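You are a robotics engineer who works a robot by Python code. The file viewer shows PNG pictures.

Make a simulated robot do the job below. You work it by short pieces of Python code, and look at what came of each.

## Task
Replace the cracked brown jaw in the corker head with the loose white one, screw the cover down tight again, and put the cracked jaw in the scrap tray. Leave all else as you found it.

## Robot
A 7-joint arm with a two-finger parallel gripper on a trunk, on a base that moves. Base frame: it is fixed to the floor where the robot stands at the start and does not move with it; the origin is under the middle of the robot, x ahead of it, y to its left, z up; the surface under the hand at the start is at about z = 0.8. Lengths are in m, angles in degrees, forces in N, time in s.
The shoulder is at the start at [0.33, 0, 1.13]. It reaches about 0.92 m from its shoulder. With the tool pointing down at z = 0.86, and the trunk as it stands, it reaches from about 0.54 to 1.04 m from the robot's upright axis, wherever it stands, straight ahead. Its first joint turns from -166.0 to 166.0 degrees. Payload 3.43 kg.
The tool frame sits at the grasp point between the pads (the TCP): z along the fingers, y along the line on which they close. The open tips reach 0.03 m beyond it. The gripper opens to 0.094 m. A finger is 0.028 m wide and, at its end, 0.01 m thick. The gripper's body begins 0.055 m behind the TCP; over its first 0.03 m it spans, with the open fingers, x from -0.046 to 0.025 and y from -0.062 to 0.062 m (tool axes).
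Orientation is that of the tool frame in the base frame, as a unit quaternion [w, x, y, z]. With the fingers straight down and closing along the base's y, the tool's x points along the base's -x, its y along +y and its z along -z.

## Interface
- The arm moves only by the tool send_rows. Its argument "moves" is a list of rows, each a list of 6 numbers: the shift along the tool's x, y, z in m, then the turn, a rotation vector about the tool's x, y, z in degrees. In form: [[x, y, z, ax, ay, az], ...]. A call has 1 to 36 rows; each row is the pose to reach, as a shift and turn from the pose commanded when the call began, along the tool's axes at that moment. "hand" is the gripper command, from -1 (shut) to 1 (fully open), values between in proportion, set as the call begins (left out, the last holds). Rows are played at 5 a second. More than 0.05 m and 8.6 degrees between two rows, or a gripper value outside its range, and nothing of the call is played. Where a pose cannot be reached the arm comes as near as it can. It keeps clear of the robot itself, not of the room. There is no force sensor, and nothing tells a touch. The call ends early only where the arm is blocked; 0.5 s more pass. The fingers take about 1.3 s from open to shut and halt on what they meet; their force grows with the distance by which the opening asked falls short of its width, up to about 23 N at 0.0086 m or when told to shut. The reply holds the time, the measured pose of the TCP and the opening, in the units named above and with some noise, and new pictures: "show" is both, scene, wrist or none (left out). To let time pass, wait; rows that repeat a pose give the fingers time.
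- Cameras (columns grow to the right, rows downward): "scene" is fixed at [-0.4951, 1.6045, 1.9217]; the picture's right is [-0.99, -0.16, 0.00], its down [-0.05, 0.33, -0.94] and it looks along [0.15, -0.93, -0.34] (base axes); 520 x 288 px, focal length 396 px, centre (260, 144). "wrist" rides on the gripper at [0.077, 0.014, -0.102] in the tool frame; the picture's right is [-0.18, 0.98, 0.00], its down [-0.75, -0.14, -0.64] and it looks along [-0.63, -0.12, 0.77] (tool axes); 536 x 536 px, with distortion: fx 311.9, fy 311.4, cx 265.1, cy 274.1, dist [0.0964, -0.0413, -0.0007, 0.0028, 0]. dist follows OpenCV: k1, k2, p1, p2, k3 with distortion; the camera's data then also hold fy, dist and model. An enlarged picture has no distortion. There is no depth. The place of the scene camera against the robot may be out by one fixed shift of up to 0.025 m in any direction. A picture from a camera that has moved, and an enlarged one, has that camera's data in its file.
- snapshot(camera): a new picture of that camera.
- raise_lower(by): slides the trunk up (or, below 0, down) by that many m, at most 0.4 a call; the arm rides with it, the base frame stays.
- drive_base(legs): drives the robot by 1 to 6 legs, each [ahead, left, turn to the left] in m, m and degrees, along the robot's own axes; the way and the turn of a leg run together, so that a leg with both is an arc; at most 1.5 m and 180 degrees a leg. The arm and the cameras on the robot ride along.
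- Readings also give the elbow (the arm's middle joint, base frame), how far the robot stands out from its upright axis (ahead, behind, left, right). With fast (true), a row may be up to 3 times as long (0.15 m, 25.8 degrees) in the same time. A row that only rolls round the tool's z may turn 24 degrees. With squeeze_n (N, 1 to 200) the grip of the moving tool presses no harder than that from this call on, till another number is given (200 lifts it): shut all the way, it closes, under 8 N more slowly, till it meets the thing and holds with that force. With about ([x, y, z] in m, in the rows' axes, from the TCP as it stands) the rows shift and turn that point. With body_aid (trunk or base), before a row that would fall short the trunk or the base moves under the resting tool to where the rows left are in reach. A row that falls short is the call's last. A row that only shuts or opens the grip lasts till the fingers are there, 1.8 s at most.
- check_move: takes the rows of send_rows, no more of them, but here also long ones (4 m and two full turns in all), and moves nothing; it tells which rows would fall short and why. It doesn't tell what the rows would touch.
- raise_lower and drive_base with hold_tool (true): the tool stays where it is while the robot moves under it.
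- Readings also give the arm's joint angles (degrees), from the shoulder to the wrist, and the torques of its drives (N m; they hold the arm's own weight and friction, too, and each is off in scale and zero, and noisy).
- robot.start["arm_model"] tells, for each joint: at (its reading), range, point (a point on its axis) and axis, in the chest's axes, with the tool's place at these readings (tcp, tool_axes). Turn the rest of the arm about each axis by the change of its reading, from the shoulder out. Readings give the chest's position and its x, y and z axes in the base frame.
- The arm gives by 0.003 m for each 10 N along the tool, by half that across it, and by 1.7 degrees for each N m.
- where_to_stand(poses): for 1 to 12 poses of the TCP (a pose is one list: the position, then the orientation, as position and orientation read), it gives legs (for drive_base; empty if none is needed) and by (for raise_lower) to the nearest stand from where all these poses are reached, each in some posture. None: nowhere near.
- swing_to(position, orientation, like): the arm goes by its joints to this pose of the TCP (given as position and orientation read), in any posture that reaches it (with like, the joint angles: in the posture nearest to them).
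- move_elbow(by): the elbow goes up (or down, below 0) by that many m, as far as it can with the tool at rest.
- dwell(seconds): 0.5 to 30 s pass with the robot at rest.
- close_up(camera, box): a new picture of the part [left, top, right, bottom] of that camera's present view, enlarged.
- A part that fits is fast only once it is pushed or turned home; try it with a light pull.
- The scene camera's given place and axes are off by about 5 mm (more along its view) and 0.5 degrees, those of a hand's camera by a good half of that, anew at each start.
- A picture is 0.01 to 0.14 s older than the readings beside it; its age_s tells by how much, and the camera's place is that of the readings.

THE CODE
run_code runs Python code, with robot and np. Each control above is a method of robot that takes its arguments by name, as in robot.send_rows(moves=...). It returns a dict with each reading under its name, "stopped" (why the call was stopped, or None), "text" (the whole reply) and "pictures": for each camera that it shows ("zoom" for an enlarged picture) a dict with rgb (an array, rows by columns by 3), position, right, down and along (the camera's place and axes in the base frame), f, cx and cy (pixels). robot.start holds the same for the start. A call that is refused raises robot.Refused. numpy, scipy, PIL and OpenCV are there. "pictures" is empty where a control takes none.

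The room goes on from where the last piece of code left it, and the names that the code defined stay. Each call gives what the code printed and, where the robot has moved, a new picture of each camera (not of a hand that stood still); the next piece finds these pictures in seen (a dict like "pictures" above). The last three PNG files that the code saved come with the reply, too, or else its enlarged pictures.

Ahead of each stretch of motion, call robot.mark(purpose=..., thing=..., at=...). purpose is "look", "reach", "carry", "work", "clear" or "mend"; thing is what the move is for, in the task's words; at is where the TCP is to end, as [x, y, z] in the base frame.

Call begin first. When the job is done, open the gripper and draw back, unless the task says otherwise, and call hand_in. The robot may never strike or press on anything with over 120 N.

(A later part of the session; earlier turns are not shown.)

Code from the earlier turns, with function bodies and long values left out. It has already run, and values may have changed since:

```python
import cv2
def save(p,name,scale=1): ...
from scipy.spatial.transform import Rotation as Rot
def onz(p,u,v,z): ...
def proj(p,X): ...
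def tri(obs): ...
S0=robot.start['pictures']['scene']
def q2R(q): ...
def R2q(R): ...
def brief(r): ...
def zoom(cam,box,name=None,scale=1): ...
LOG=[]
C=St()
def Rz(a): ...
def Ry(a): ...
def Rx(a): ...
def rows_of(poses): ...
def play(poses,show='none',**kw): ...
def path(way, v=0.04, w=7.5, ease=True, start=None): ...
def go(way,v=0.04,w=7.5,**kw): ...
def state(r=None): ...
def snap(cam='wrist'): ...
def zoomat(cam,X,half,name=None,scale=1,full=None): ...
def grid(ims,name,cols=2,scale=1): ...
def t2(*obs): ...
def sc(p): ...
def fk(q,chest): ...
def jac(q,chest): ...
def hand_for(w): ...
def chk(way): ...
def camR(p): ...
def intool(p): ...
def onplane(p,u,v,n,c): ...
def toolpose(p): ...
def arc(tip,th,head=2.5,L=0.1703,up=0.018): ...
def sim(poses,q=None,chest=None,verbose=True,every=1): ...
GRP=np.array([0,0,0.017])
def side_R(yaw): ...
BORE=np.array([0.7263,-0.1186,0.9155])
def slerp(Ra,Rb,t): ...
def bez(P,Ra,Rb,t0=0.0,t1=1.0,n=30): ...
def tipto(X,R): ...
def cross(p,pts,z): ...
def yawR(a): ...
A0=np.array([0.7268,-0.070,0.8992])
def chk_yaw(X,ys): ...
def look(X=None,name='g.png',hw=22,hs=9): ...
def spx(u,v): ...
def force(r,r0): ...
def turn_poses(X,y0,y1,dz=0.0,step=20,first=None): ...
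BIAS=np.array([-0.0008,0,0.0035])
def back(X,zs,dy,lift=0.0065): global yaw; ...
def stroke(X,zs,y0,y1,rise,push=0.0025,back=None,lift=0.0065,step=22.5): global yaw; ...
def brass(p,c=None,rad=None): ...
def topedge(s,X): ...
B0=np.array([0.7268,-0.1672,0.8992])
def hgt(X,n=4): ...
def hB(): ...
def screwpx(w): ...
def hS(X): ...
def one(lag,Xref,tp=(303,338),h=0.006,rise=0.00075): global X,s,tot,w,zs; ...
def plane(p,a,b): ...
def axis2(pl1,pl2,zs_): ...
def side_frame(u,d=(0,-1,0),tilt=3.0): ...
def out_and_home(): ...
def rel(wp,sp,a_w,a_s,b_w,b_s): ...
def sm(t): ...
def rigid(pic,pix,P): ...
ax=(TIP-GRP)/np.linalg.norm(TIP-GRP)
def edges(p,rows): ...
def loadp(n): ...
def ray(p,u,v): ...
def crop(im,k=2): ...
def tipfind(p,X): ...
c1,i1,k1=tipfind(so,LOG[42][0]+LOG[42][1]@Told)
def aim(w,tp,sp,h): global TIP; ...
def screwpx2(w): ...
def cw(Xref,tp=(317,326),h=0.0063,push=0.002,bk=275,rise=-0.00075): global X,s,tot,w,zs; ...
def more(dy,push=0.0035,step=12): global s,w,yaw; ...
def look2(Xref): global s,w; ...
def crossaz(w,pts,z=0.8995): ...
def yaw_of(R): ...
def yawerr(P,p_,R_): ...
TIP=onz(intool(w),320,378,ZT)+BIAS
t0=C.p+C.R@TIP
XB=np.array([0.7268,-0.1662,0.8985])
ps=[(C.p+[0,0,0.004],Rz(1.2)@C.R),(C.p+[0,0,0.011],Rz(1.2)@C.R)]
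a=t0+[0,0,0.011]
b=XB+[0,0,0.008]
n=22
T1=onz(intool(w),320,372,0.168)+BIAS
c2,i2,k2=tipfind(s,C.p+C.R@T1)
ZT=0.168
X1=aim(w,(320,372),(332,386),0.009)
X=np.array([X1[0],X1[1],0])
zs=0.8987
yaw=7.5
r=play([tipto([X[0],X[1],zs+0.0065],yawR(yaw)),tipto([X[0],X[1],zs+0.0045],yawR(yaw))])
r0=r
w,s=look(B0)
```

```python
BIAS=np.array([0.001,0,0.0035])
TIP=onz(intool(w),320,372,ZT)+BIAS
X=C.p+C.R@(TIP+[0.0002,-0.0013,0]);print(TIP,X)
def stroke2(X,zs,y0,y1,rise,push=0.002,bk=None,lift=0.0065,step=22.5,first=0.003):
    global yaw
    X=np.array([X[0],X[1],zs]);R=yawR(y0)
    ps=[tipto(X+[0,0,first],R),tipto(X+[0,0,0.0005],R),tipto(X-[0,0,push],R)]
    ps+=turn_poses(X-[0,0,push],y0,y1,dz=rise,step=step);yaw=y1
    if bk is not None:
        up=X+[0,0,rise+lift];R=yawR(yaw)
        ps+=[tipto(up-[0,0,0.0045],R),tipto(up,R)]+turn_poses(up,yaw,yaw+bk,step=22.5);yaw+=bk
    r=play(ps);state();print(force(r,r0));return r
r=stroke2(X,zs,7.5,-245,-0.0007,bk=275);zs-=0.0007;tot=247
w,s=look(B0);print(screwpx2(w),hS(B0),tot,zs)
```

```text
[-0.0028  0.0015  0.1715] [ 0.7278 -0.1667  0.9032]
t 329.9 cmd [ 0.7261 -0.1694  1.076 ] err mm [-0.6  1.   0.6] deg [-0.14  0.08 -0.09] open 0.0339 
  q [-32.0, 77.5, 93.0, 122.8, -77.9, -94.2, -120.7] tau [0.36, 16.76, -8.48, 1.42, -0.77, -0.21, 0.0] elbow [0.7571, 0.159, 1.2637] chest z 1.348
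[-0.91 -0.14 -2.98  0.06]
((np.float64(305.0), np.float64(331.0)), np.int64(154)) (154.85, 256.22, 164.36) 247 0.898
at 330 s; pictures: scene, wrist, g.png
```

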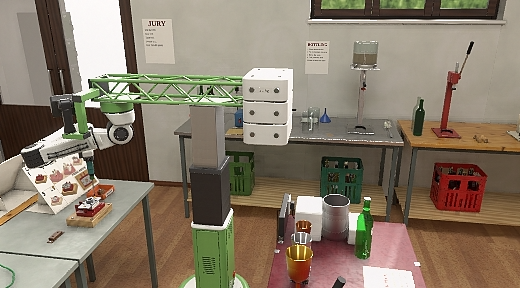

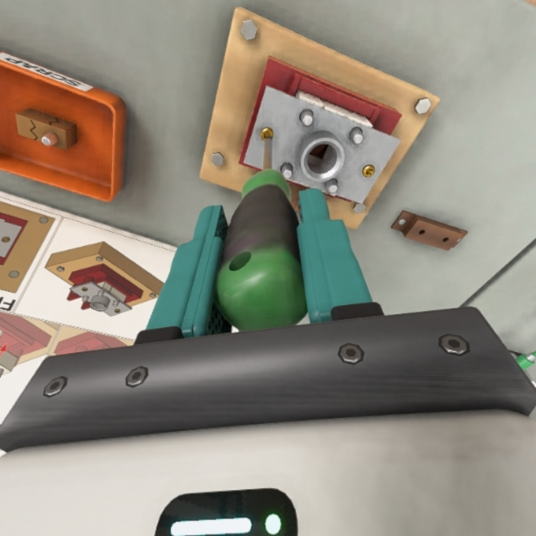

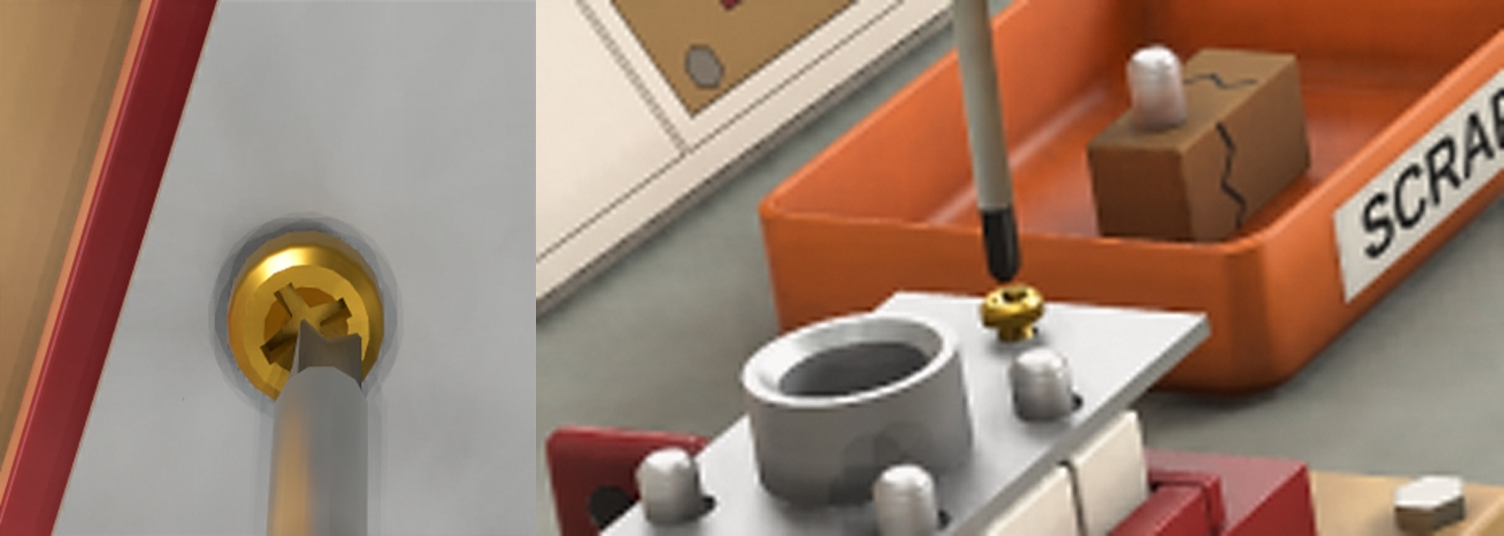

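```python
BIAS=np.array([0.001,0.0004,0.0035])
def cw(Xref,tp,h=0.0065,push=0.002,bk=275,rise=-0.00075):
    global X,zs,w,s,tot
    sp,wd=screwpx2(w)
    X1=aim(w,tp,sp,h)
    assert np.linalg.norm((X1-X)[:2])<0.0025 and 140<wd<170
    X=(X+X1)/2
    y0=yaw
    r=stroke2(X,zs,y0,-245,rise,push=push,bk=bk,first=0.004);zs+=rise;tot+=y0+245-5
    w,s=look(Xref);print(X,screwpx2(w),hS(Xref),tot,zs)
cw(B0,(320,362));cw(B0,(320,358))
```

```text
TIP [-0.0022  0.002   0.1715] offset tool mm [ 0.26 -0.95] axis [ 0.7272 -0.1675  0.9045]
t 336.6 cmd [ 0.7266 -0.17    1.0753] err mm [0.4 0.4 0.9] deg [-0.19 -0.17  0.38] open 0.0339 
  q [-31.3, 81.6, 95.8, 122.5, -79.7, -89.4, -121.9] tau [0.15, 16.61, -8.46, 0.79, -0.85, -0.17, -0.09] elbow [0.7631, 0.1579, 1.2913] chest z 1.3476
[-0.72 -0.06 -2.83 -0.04]
[ 0.7275 -0.1671  0.9039] ((np.float64(337.5), np.float64(320.0)), np.int64(155)) (156.97, 256.32, 166.12) 517 0.89725
TIP [-0.0019  0.0021  0.1715] offset tool mm [0.31 1.32] axis [ 0.7263 -0.1662  0.9038]
t 343.2 cmd [ 0.7263 -0.1694  1.0745] err mm [-1.2  0.  -0.7] deg [-0.44 -0.12 -0.09] open 0.0339 
  q [-31.1, 84.4, 98.4, 122.7, -80.7, -85.6, -122.3] tau [0.32, 17.21, -9.12, 0.94, -0.9, -0.11, -0.04] elbow [0.7646, 0.1604, 1.3095] chest z 1.349
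[-0.97  0.09 -5.11  0.01]
[ 0.7269 -0.1667  0.9038] ((np.float64(326.5), np.float64(343.0)), np.int64(155)) (158.25, 256.33, 167.33) 787 0.8965
at 343 s; pictures: scene, wrist, g.png
```

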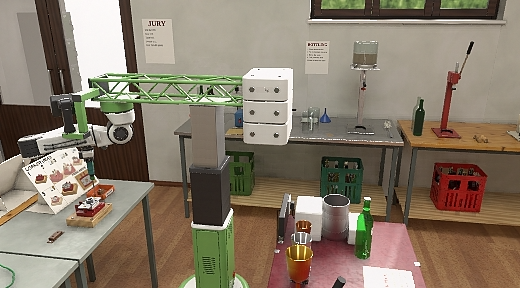

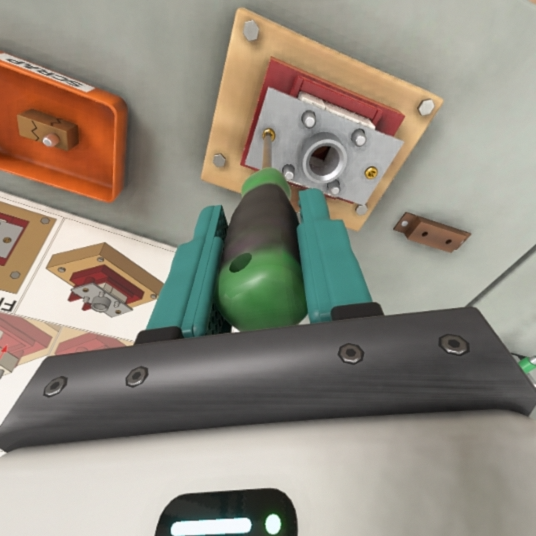

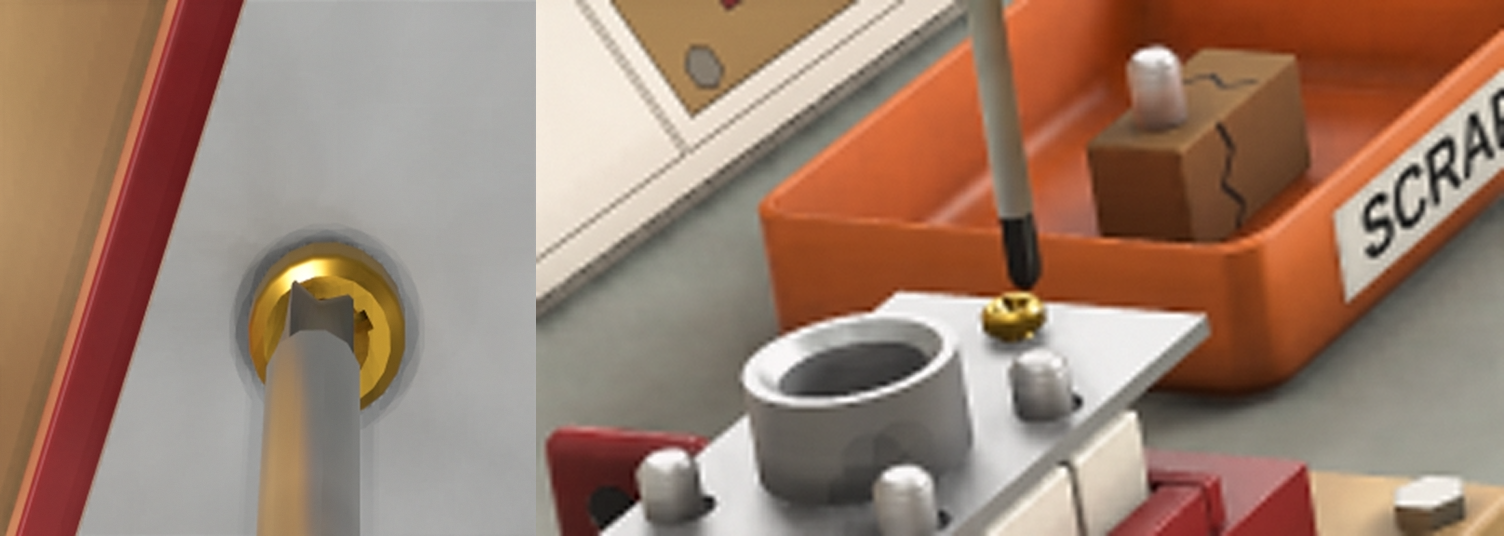

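```python
BIAS=np.array([0.0001,0.0002,0.0035])
X1=aim(w,(312,325),(326.5,342),0.0065)
X=np.array([0.7278,-0.1662,0]);print(X1, tipto(X,C.R)[0]-C.p)
```

```text
TIP [-0.0006  0.0017  0.1715] offset tool mm [-3.15  0.48] axis [ 0.7284 -0.1656  0.903 ]
[ 0.7284 -0.1656  0.903 ] [ 0.0018  0.0014 -0.903 ]
at 343 s; pictures: none, as the robot has not moved
```

```python
X=np.array([0.7280,-0.1659,0])
r=stroke2(X,zs,yaw,-245,-0.00075,bk=275,first=0.0045);zs-=0.00075;tot+=270
w,s=look(B0);print(screwpx2(w),hS(B0),tot,zs)
```

```text
t 349.9 cmd [ 0.7283 -0.1677  1.0737] err mm [-1.1  1.2  2.5] deg [-0.25  0.05  0.02] open 0.0339 
  q [-30.7, 90.2, 100.2, 122.8, -84.5, -81.1, -122.5] tau [0.4, 16.66, -8.38, 0.72, -0.83, -0.21, 0.02] elbow [0.7686, 0.1575, 1.3347] chest z 1.3389
[-0.77 -0.15 -2.89  0.07]
((np.float64(292.5), np.float64(285.0)), np.int64(155)) (160.46, 256.49, 168.72) 1057 0.8957499999999999
at 350 s; pictures: scene, wrist, g.png
```

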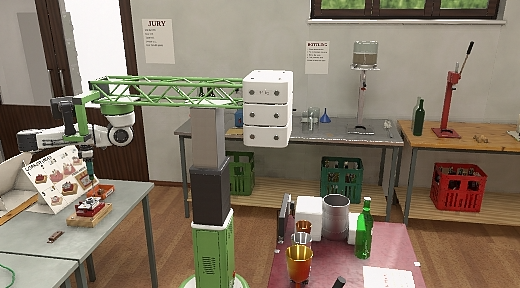

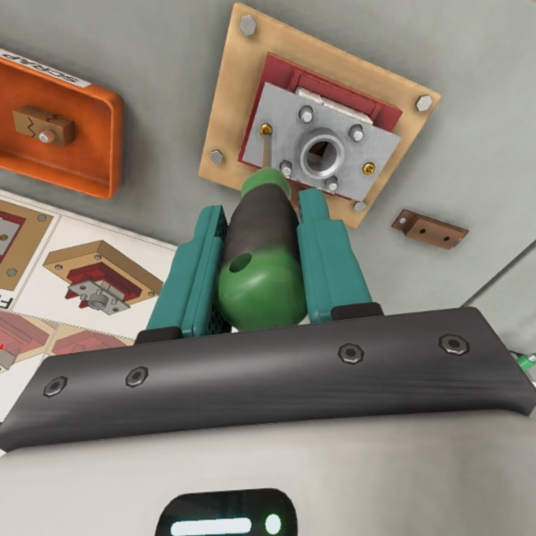

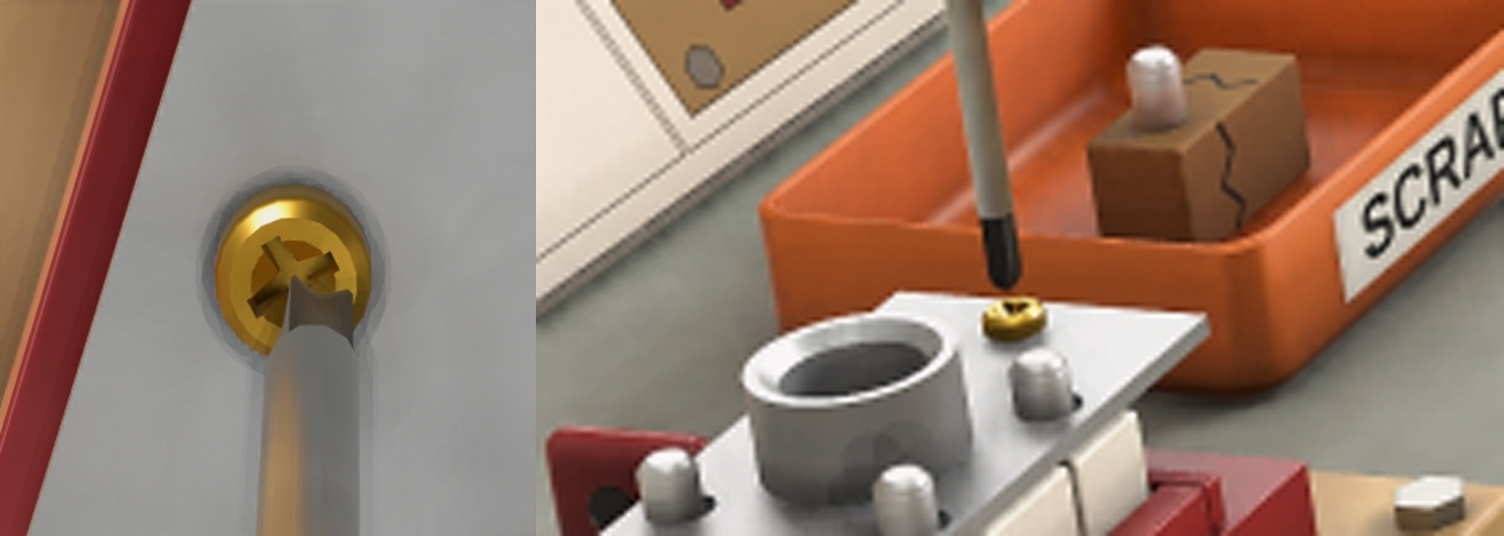

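```python
X1=aim(w,(311,320),(293,283),0.0075)
X=np.array([(X1[0]+X[0])/2,(X1[1]+X[1])/2,0]);print(X)
r=stroke2(X,zs,yaw,-245,-0.00075,push=0.0025,bk=275,first=0.004);zs-=0.00075;tot+=270
w,s=look(B0);print(screwpx2(w),hS(B0),tot,zs)
```

```text
TIP [-0.0003  0.0017  0.1715] offset tool mm [ 0.44 -1.13] axis [ 0.7279 -0.1673  0.9022]
[ 0.728  -0.1666  0.    ]
t 356.7 cmd [ 0.7286 -0.1682  1.073 ] err mm [-1.2  0.2 -0.7] deg [-0.08 -0.14  0.02] open 0.0339 
  q [-29.4, 94.2, 103.1, 122.4, -86.4, -76.7, -122.9] tau [0.6, 17.9, -9.25, 0.3, -0.98, -0.27, -0.03] elbow [0.772, 0.1502, 1.355] chest z 1.3372
[-1.13 -0.28 -6.92  0.02]
((np.float64(315.0), np.float64(281.0)), np.int64(156)) (162.57, 256.97, 170.64) 1327 0.8949999999999999
at 357 s; pictures: scene, wrist, g.png
```

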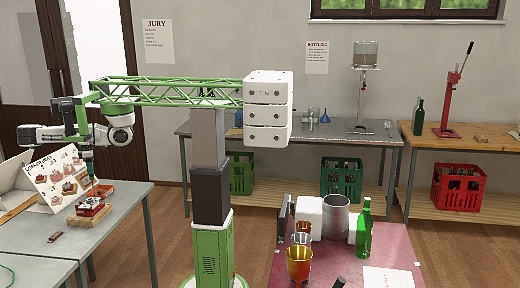

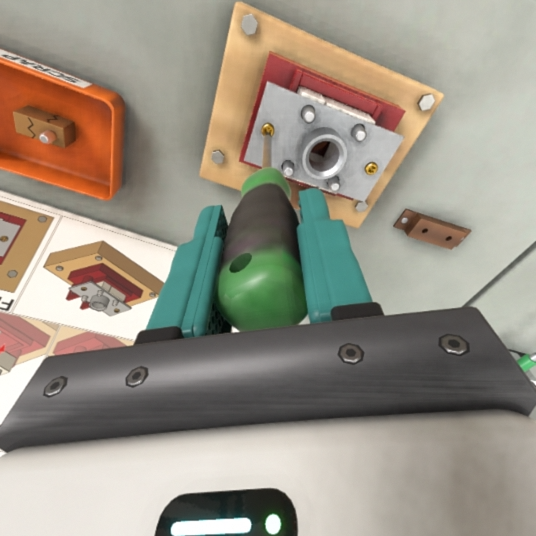

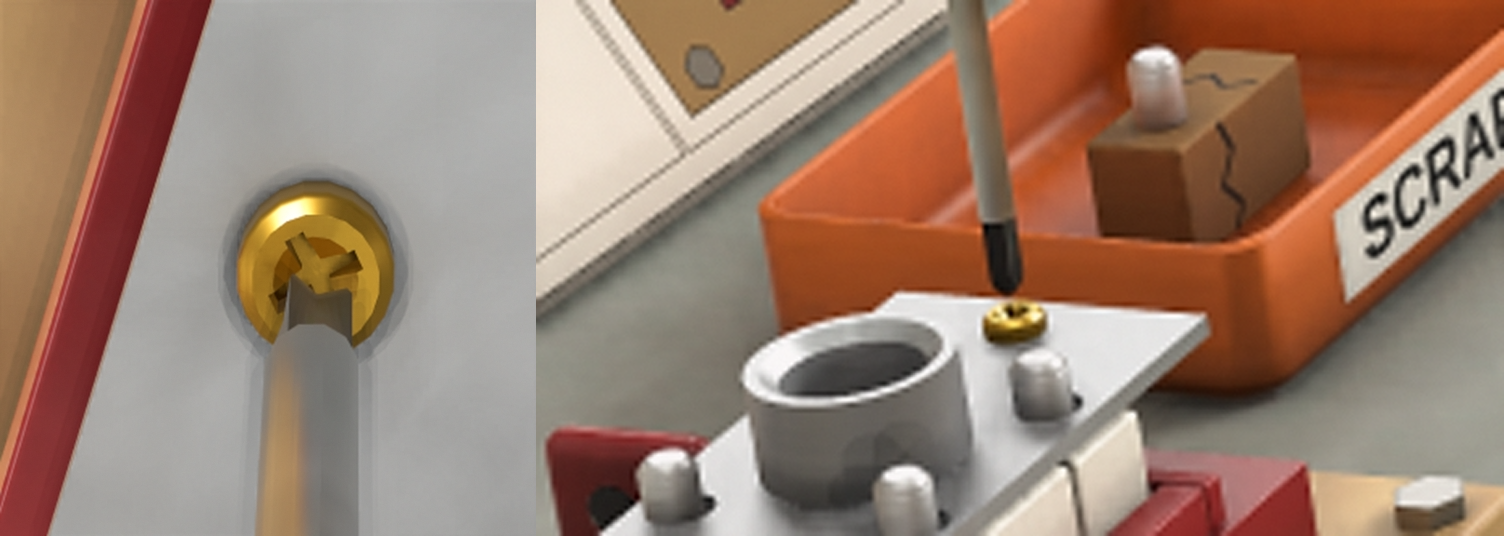

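```python
X1=aim(w,(310,320),(315.5,280),0.0068)
X=np.array([(X1[0]+X[0])/2,(X1[1]+X[1])/2,0]);print(X)
R=yawR(yaw);Xs=np.array([X[0],X[1],zs]);push=0.0035
ps=[tipto(Xs+[0,0,0.004],R),tipto(Xs+[0,0,0.0005],R),tipto(Xs-[0,0,push],R)]
ps+=turn_poses(Xs-[0,0,push],yaw,-100,dz=-0.0003,step=22.5)+turn_poses(Xs-[0,0,push+0.0003],-100,-142,dz=-0.0001,step=11)
r=play(ps);yaw=-142.;zs-=0.0004;state();print(force(r,r0))
h=look2(B0)
imsB=[w['rgb']]
```

```text
TIP [-0.0003  0.0017  0.1715] offset tool mm [0.54 0.51] axis [ 0.7273 -0.1665  0.9015]
[ 0.7276 -0.1665  0.    ]
t 359.7 cmd [ 0.7268 -0.165   1.0626] err mm [0.3 1.3 2.6] deg [-0.03 -0.25  1.37] open 0.0339 
  q [-28.3, 97.3, 107.4, 122.5, -86.6, -71.5, 46.9] tau [1.48, 15.36, -5.79, -0.26, -0.28, -0.3, 0.57] elbow [0.7721, 0.1422, 1.3801] chest z 1.3414
[-0.7  -0.34  4.97  0.6 ]
at 360 s; pictures: scene, wrist, g.png
```

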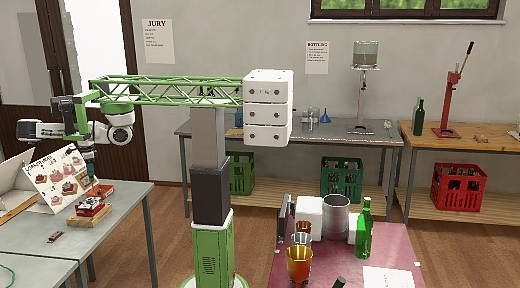

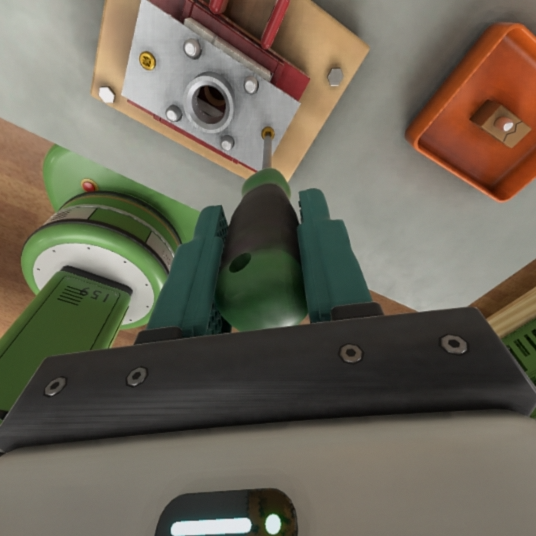

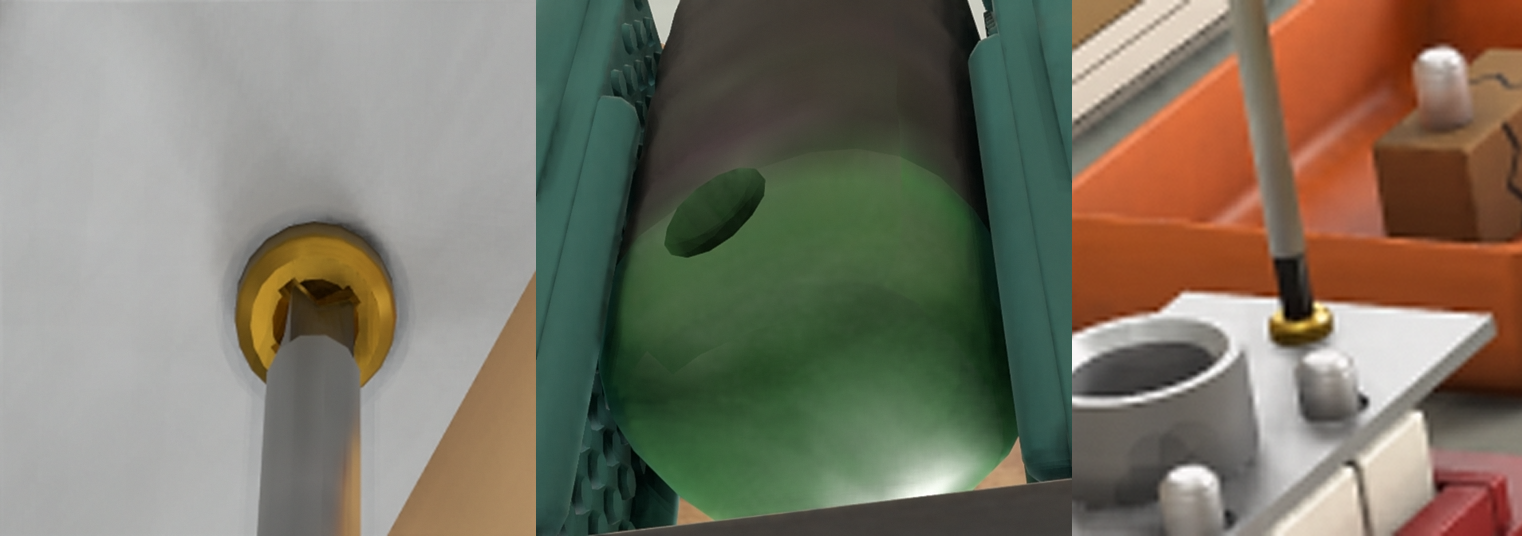

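```python
r=more(-18,push=0.004,step=6)
h=look2(B0);imsB.append(w['rgb'])
save(np.hstack([cv2.resize(i[200:410,215:415],None,fx=3,fy=3,interpolation=cv2.INTER_CUBIC) for i in imsB]),'a.png')
```

```text
t 360.7 cmd [ 0.7273 -0.1649  1.0621] err mm [-0.  -0.   3.9] deg [-0.19 -0.27  1.09] open 0.0331 
  q [-28.3, 97.8, 107.8, 122.5, -86.7, -70.7, 65.3] tau [0.97, 14.67, -4.9, 0.56, -0.48, -0.59, 0.56] elbow [0.7712, 0.1413, 1.3793] chest z 1.3419
[ 0.22 -1.16  6.78  0.59] yaw -160.0
at 361 s; pictures: scene, wrist, g.png, a.png
```

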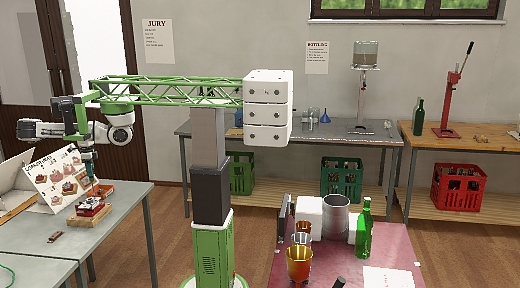

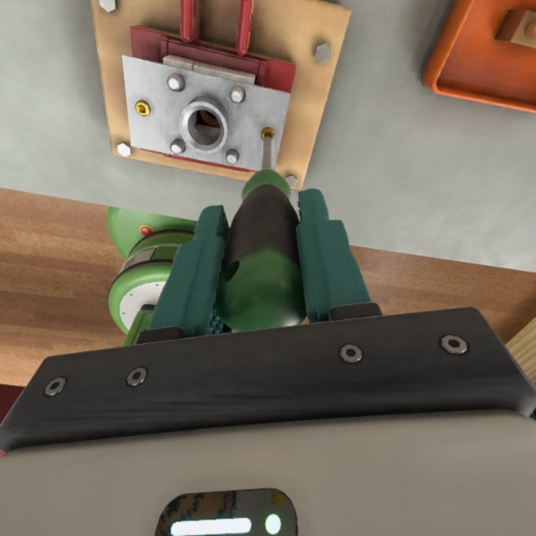

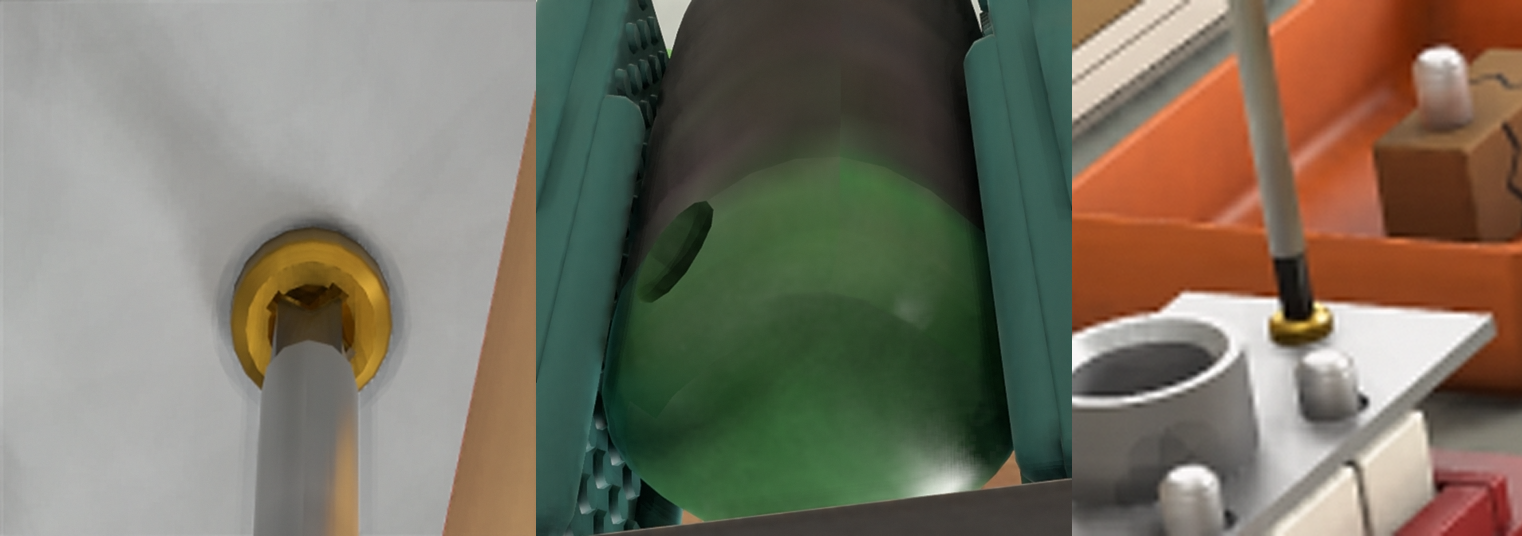

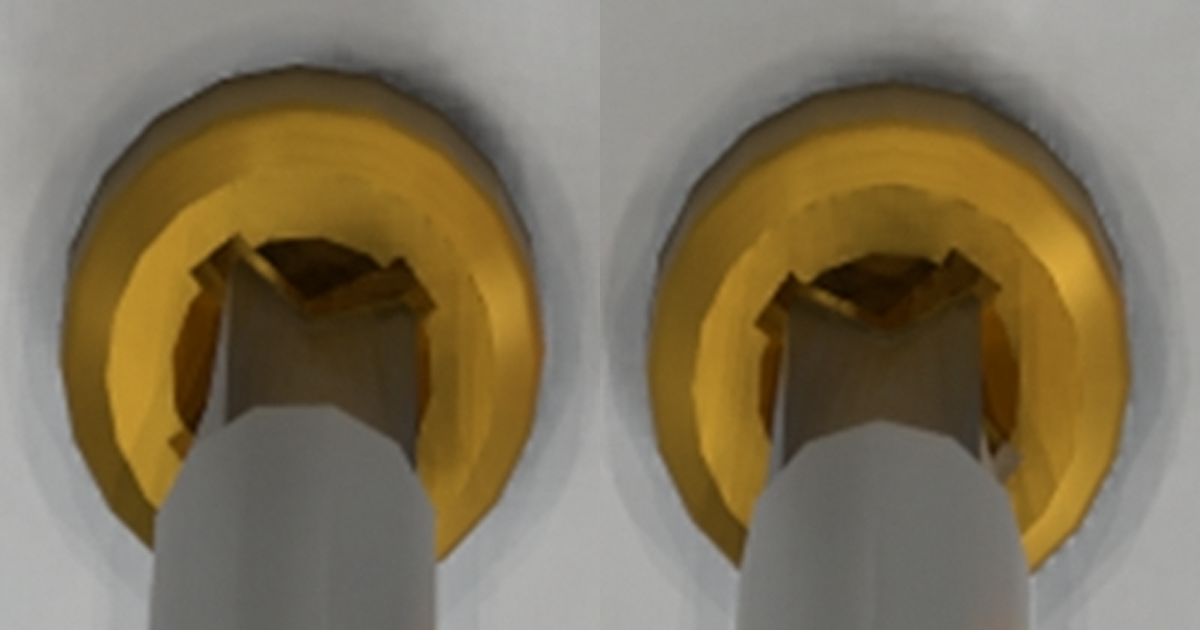

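```python
Wf=snap('wrist')
u,v=proj(Wf,A0)[0]
zA=zoom('wrist',[u-16,v-16,u+16,v+16],'a.png')
print(crossaz(w,[(215+173/3,200+296/3),(215+377/3,200+268/3)])-45)
```

```text
-27.140700342035927
at 361 s; pictures: a.png
```

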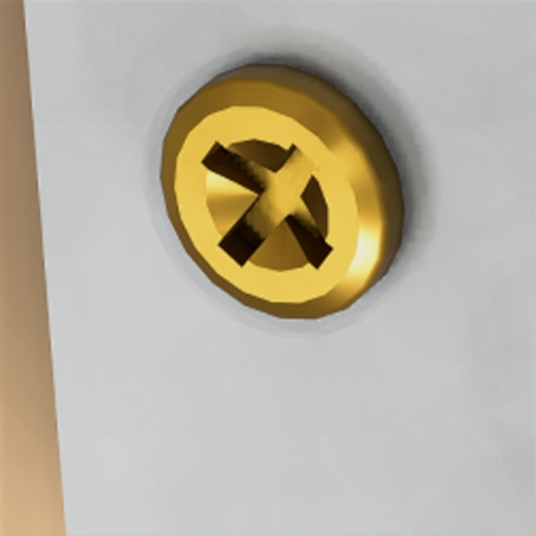

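```python
print(crossaz(zA,[(208,152),(326,259)]),crossaz(zA,[(230,256),(303,153)]))
print(crossaz(w,[(215+173/3,200+296/3),(215+377/3,200+268/3)]))
```

```text
54.424970482276066 54.86335601932762
17.859299657964073
at 361 s; pictures: none, as the robot has not moved
```

```python
r=more(-14,push=0.004,step=5)
h=look2(B0);imsB.append(w['rgb'])
save(np.hstack([cv2.resize(i[200:410,215:415],None,fx=3,fy=3,interpolation=cv2.INTER_CUBIC) for i in imsB[1:]]),'a.png')
```

```text
t 361.7 cmd [ 0.7277 -0.1648  1.0621] err mm [-0.8 -0.7  2.2] deg [-0.46 -0.02  1.57] open 0.0332 
  q [-28.4, 98.0, 108.1, 122.6, -87.0, -70.0, 79.0] tau [1.63, 14.74, -5.69, 0.85, -0.28, -0.31, 0.73] elbow [0.7726, 0.1447, 1.3829] chest z 1.3422
[-0.17 -0.3   6.04  0.78] yaw -174.0
at 362 s; pictures: scene, wrist, g.png, a.png
```

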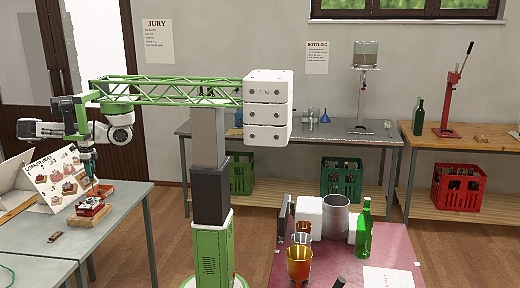

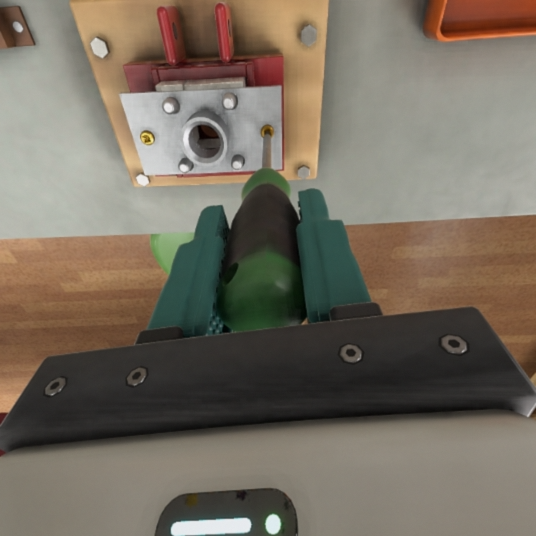

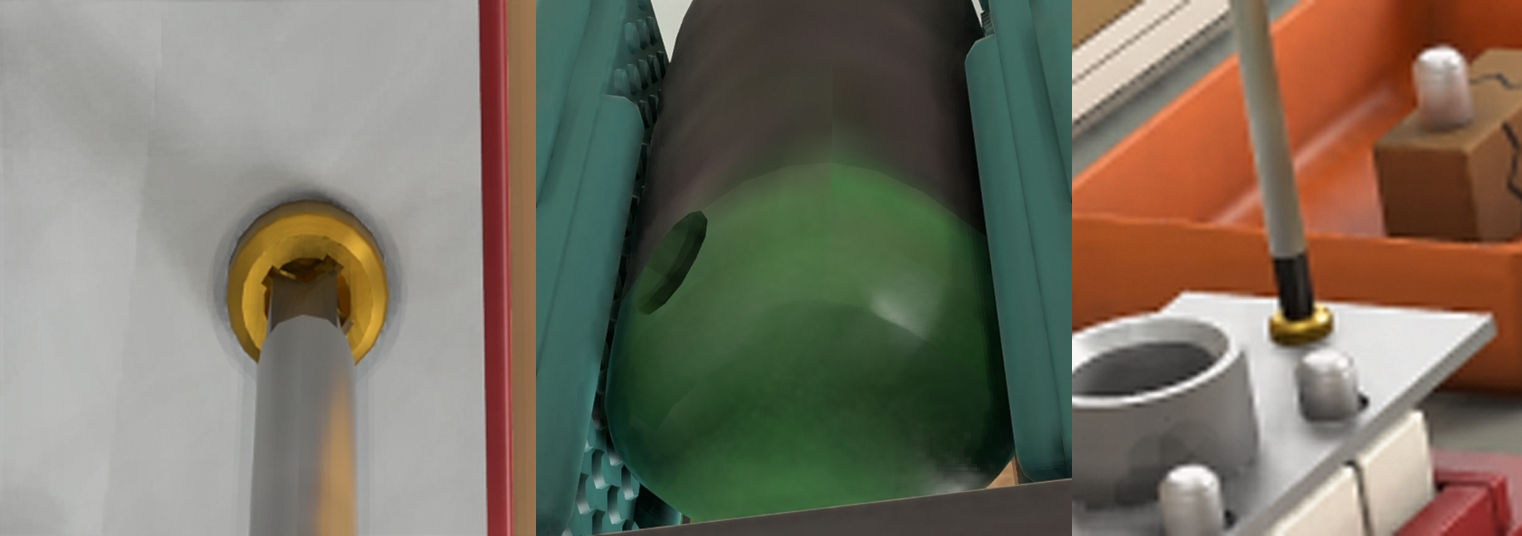

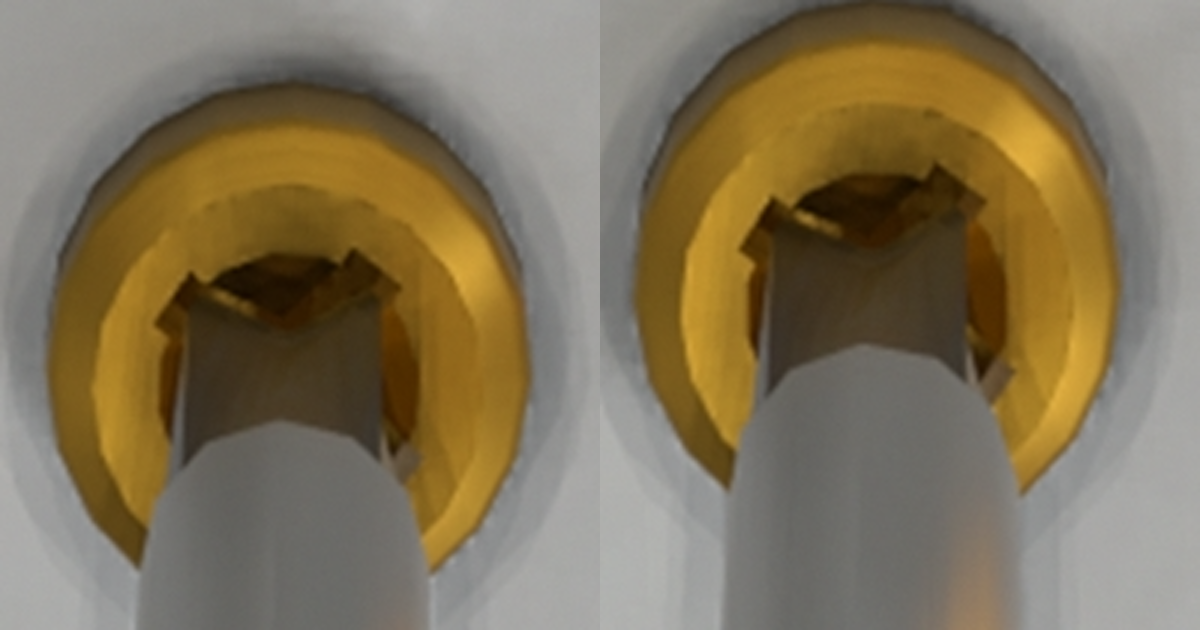

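```python
for z in (-0.018,-0.02,-0.022):
    Ph=onz(intool(h),136,262,z);print(Ph,np.degrees(np.arctan2(Ph[1],Ph[0]-0.001)),np.hypot(Ph[0]-0.001,Ph[1]))
for i in range(42,51): print(i,LOG[i][0],np.round(np.degrees(Rot.from_matrix(LOG[i][1]@yawR(-90).T).as_rotvec()),1),LOG[i][2]['joint angles'],LOG[i][2]['elbow'],LOG[i][2]['chest position'][2])
print(ax,GRP)
```

```text
[ 0.0102 -0.0107 -0.018 ] -49.300861799303526 0.014133447367021768
[ 0.0118 -0.0101 -0.02  ] -43.14054113759534 0.014809707328753533
[ 0.0134 -0.0095 -0.022 ] -37.57605845933395 0.01564128705460265
42 [ 0.7261 -0.1154  1.1015] [ 0.  0. 14.] [-40.5, 89.9, 96.9, 127.6, -85.6, -84.5, -11.3] [0.7388, 0.2105, 1.3417] 1.3464
43 [ 0.7443 -0.115   1.0092] [ 0.7  6.  14. ] [-40.5, 88.2, 98.1, 120.1, -90.5, -84.9, -3.5] [0.7369, 0.2113, 1.2482] 1.2645
44 [ 0.7443 -0.115   1.0092] [ 0.7  6.  14. ] [-40.5, 88.0, 98.2, 120.1, -90.2, -84.9, -3.5] [0.735, 0.214, 1.2461] 1.2644
45 [ 0.7603 -0.0927  1.0045] [-90.3  10.   10.2] [-96.3, 33.8, 109.4, 106.6, -121.3, -70.9, 73.6] [0.4446, 0.1977, 0.9524] 1.2667
46 [ 0.7602 -0.0928  1.0015] [-90.3  10.   10.2] [-96.6, 33.6, 109.7, 106.3, -121.1, -71.1, 74.2] [0.4428, 0.196, 0.9504] 1.2667
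47 [1.029  0.0745 0.841 ] [ 0.  -0.  91.5] [-36.5, 74.6, 103.1, 49.3, -86.5, -70.3, -17.0] [0.7388, 0.1821, 1.1605] 1.2668
48 [1.029  0.0745 0.8322] [-0.8 -0.8 91.5] [-36.8, 74.0, 103.2, 49.7, -85.4, -68.8, -17.5] [0.7367, 0.1824, 1.1542] 1.2668
49 [1.029  0.0745 0.8322] [-0.8 -0.8 91.5] [-36.9, 73.9, 103.3, 49.9, -85.3, -68.7, -17.6] [0.7365, 0.1856, 1.1534] 1.2667
50 [1.027  0.0745 0.875 ] [-0. -0. 90.] [-38.6, 78.1, 103.0, 54.6, -87.7, -72.6, -17.8] [0.7343, 0.1988, 1.1791] 1.2665
[0.9983 0.0049 0.0577] [0.    0.    0.017]
at 362 s; pictures: none, as the robot has not moved
```

```python
BIAS=np.array([0.0001,0.0002,0.0035])
TIP=onz(intool(w),306,312,0.167)+BIAS;print(TIP)
t0=C.p+C.R@TIP
ps=[tipto(t0+[0,0,0.004],yawR(yaw+1.4)),tipto(t0+[0,0,0.011],yawR(yaw+1.4))]
a=t0+[0,0,0.011];b=np.array([0.7272,-0.1178,0.929]);n=7
for k in range(1,n+1):
    s_=k/n
    T_=(1-s_)**3*a+3*s_*(1-s_)**2*np.array([a[0],a[1],0.93])+3*s_**2*(1-s_)*np.array([b[0],b[1]-0.012,0.935])+s_**3*b
    ps.append(tipto(T_,yawR(yaw+1.4+(-131-yaw-1.4)*s_)))
print(np.round([p+R@TIP for p,R in ps],4))
robot.mark(purpose='carry',thing='screwdriver',at=[float(x) for x in ps[-1][0]])
r=play(ps);yaw=-131.;state();r0=r
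w,s=look();print(hS(A0),hS(B0))
c2,i2,k2=tipfind(s,C.p+C.R@TIP)
cv2.drawMarker(i2,(int(k2[0]+4),int(k2[1]+4)),(255,0,0),cv2.MARKER_CROSS,30)
save(np.hstack([i1,i2]),'a.png')
```

```text
[0.0005 0.0015 0.1705]
[[ 0.7284 -0.1663  0.8956]
 [ 0.7284 -0.1663  0.9026]
 [ 0.7284 -0.1643  0.913 ]
 [ 0.7282 -0.1588  0.9209]
 [ 0.7279 -0.151   0.9264]
 [ 0.7277 -0.1419  0.9298]
 [ 0.7274 -0.1327  0.9312]
 [ 0.7273 -0.1243  0.9309]
 [ 0.7272 -0.1178  0.929 ]]
t 363.9 cmd [ 0.7257 -0.1172  1.0995] err mm [-1.3  1.   0.3] deg [-0.46 -0.09  0.03] open 0.0329 
  q [-38.2, 103.1, 104.4, 127.9, -91.8, -70.4, 43.2] tau [1.75, 16.73, -7.83, -1.06, -0.91, -0.39, 0.08] elbow [0.7367, 0.1956, 1.4148] chest z 1.3377
(170.12, 252.23, 179.52) (162.63, 256.82, 170.86)
at 364 s; pictures: scene, wrist, g.png, a.png
```

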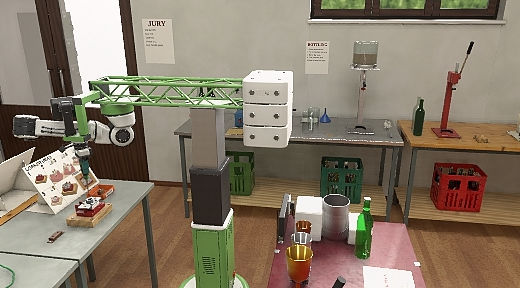

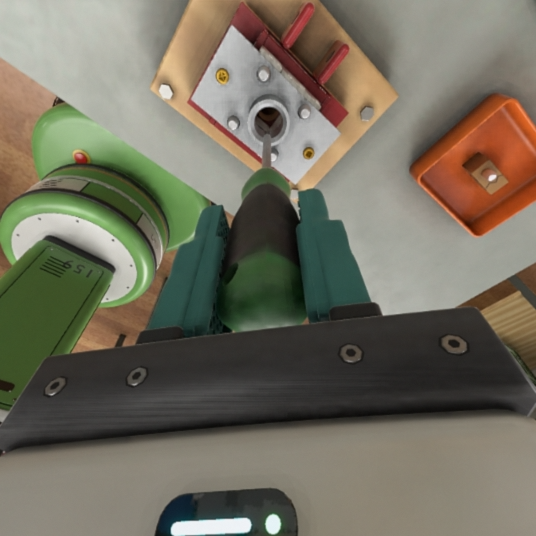

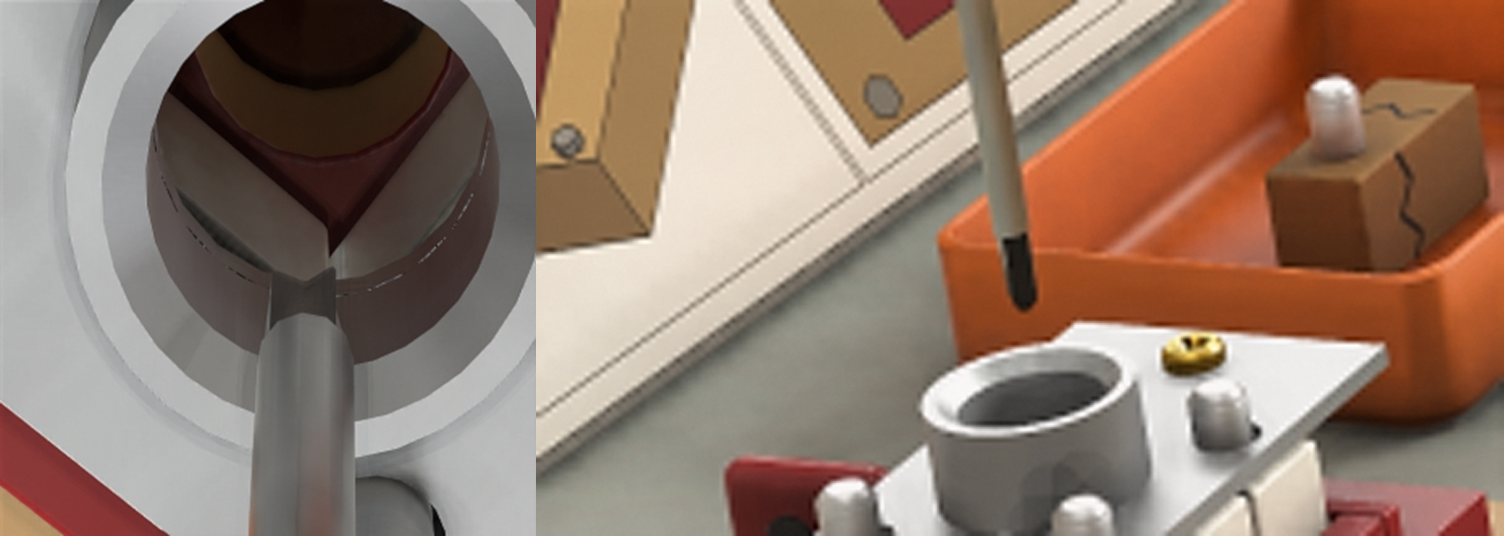

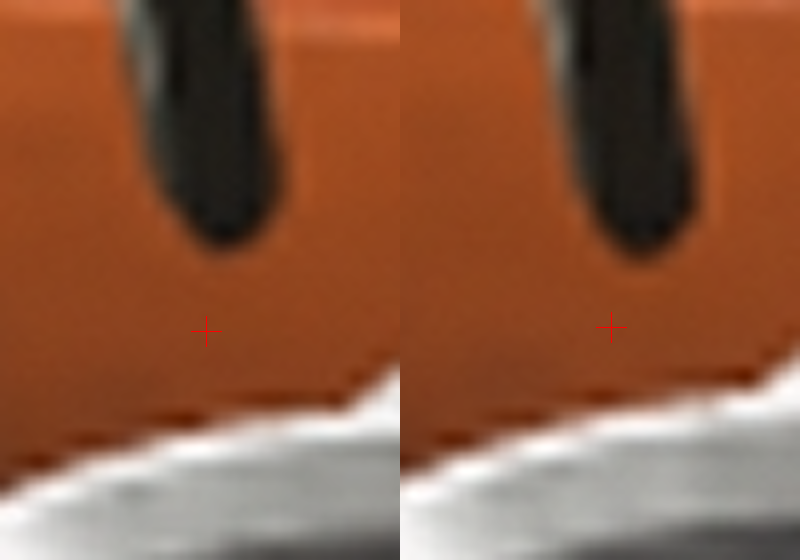

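```python
print(np.array(LOG[43][2]['position'])-LOG[43][0],np.array(LOG[44][2]['position'])-LOG[44][0])
Rl=Ry(6.5)@yawR(yaw)
goal=tipto([0.7280,-0.1170,0.8388],Rl)
robot.mark(purpose='carry',thing='screwdriver',at=[float(x) for x in goal[0]])
r=robot.raise_lower(by=-0.078);C.p=C.p-[0,0,0.078];C.last=r;state();print(r['stopped'])
r=go([goal],v=0.008,w=3);state();print(force(r,r0))
w,s=look(BORE,hs=14)
```

```text
[-0.     -0.0004  0.0029] [-0.0001 -0.0003  0.0013]
t 365.4 cmd [ 0.7257 -0.1172  1.0215] err mm [-0.3  0.7  0.6] deg [-0.26  0.01 -0.07] open 0.0329 
  q [-38.0, 103.5, 104.8, 127.8, -91.9, -69.8, 43.4] tau [0.92, 15.84, -6.57, -0.79, -0.77, -0.17, -0.04] elbow [0.7409, 0.1944, 1.3368] chest z 1.2601
None
t 366.9 cmd [ 0.7458 -0.1164  1.0084] err mm [-1.7  0.7  2.8] deg [-0.37  0.13  0.15] open 0.0329 
  q [-38.1, 99.9, 106.5, 120.0, -97.6, -71.8, 52.8] tau [0.96, 15.24, -5.36, -0.88, -0.34, -0.23, 0.05] elbow [0.7412, 0.1998, 1.315] chest z 1.2605
[ 0.6   0.29  8.3  -0.05]
at 367 s; pictures: scene, wrist, g.png
```

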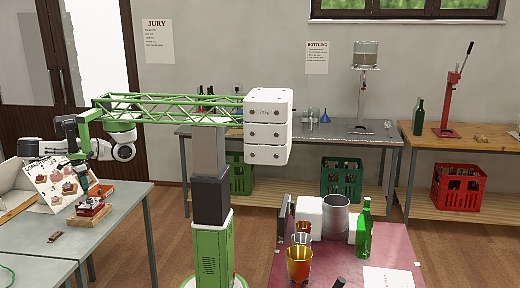

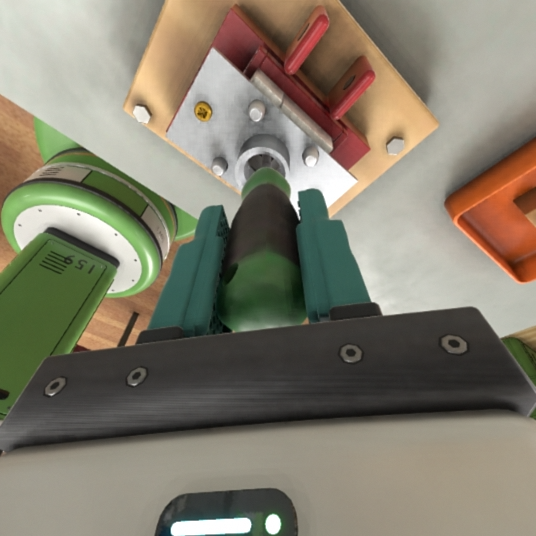

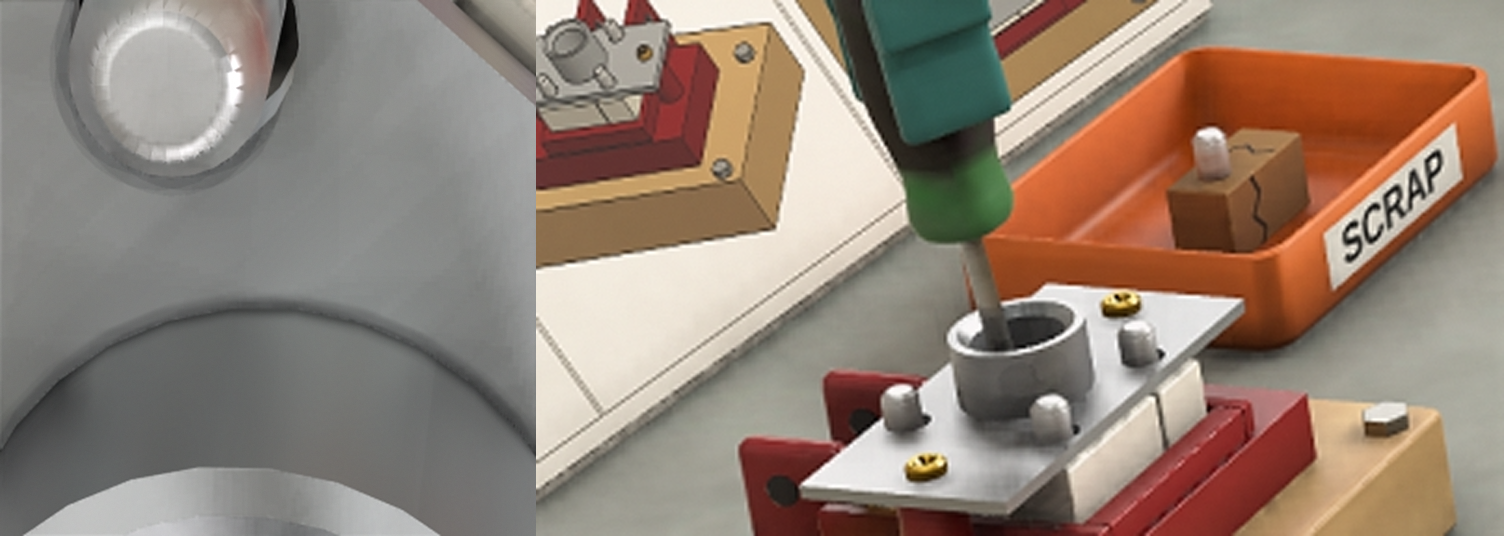

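```python
robot.mark(purpose='clear',thing='screwdriver',at=[float(x) for x in C.p])
r=play([(C.p+[0,0,0.0015],C.R)]*5,hand=hand_for(0.085));state()
w=zoom('wrist',[150,80,410,340],'w.png')
u,v=proj(sc(S0),C.p)[0]
s=zoom('scene',[u-45,v-20,u+45,v+45],'s.png')
```

```text
t 368.0 cmd [ 0.7458 -0.1164  1.0099] err mm [-2.8  1.8  0.7] deg [-0.22  0.08  0.14] open 0.0849 
  q [-38.1, 99.9, 106.5, 120.0, -97.4, -71.9, 52.7] tau [0.93, 17.32, -8.55, -0.56, -0.82, -0.24, -0.12] elbow [0.7416, 0.1971, 1.3127] chest z 1.2602
at 368 s; pictures: scene, wrist, w.png, s.png
```

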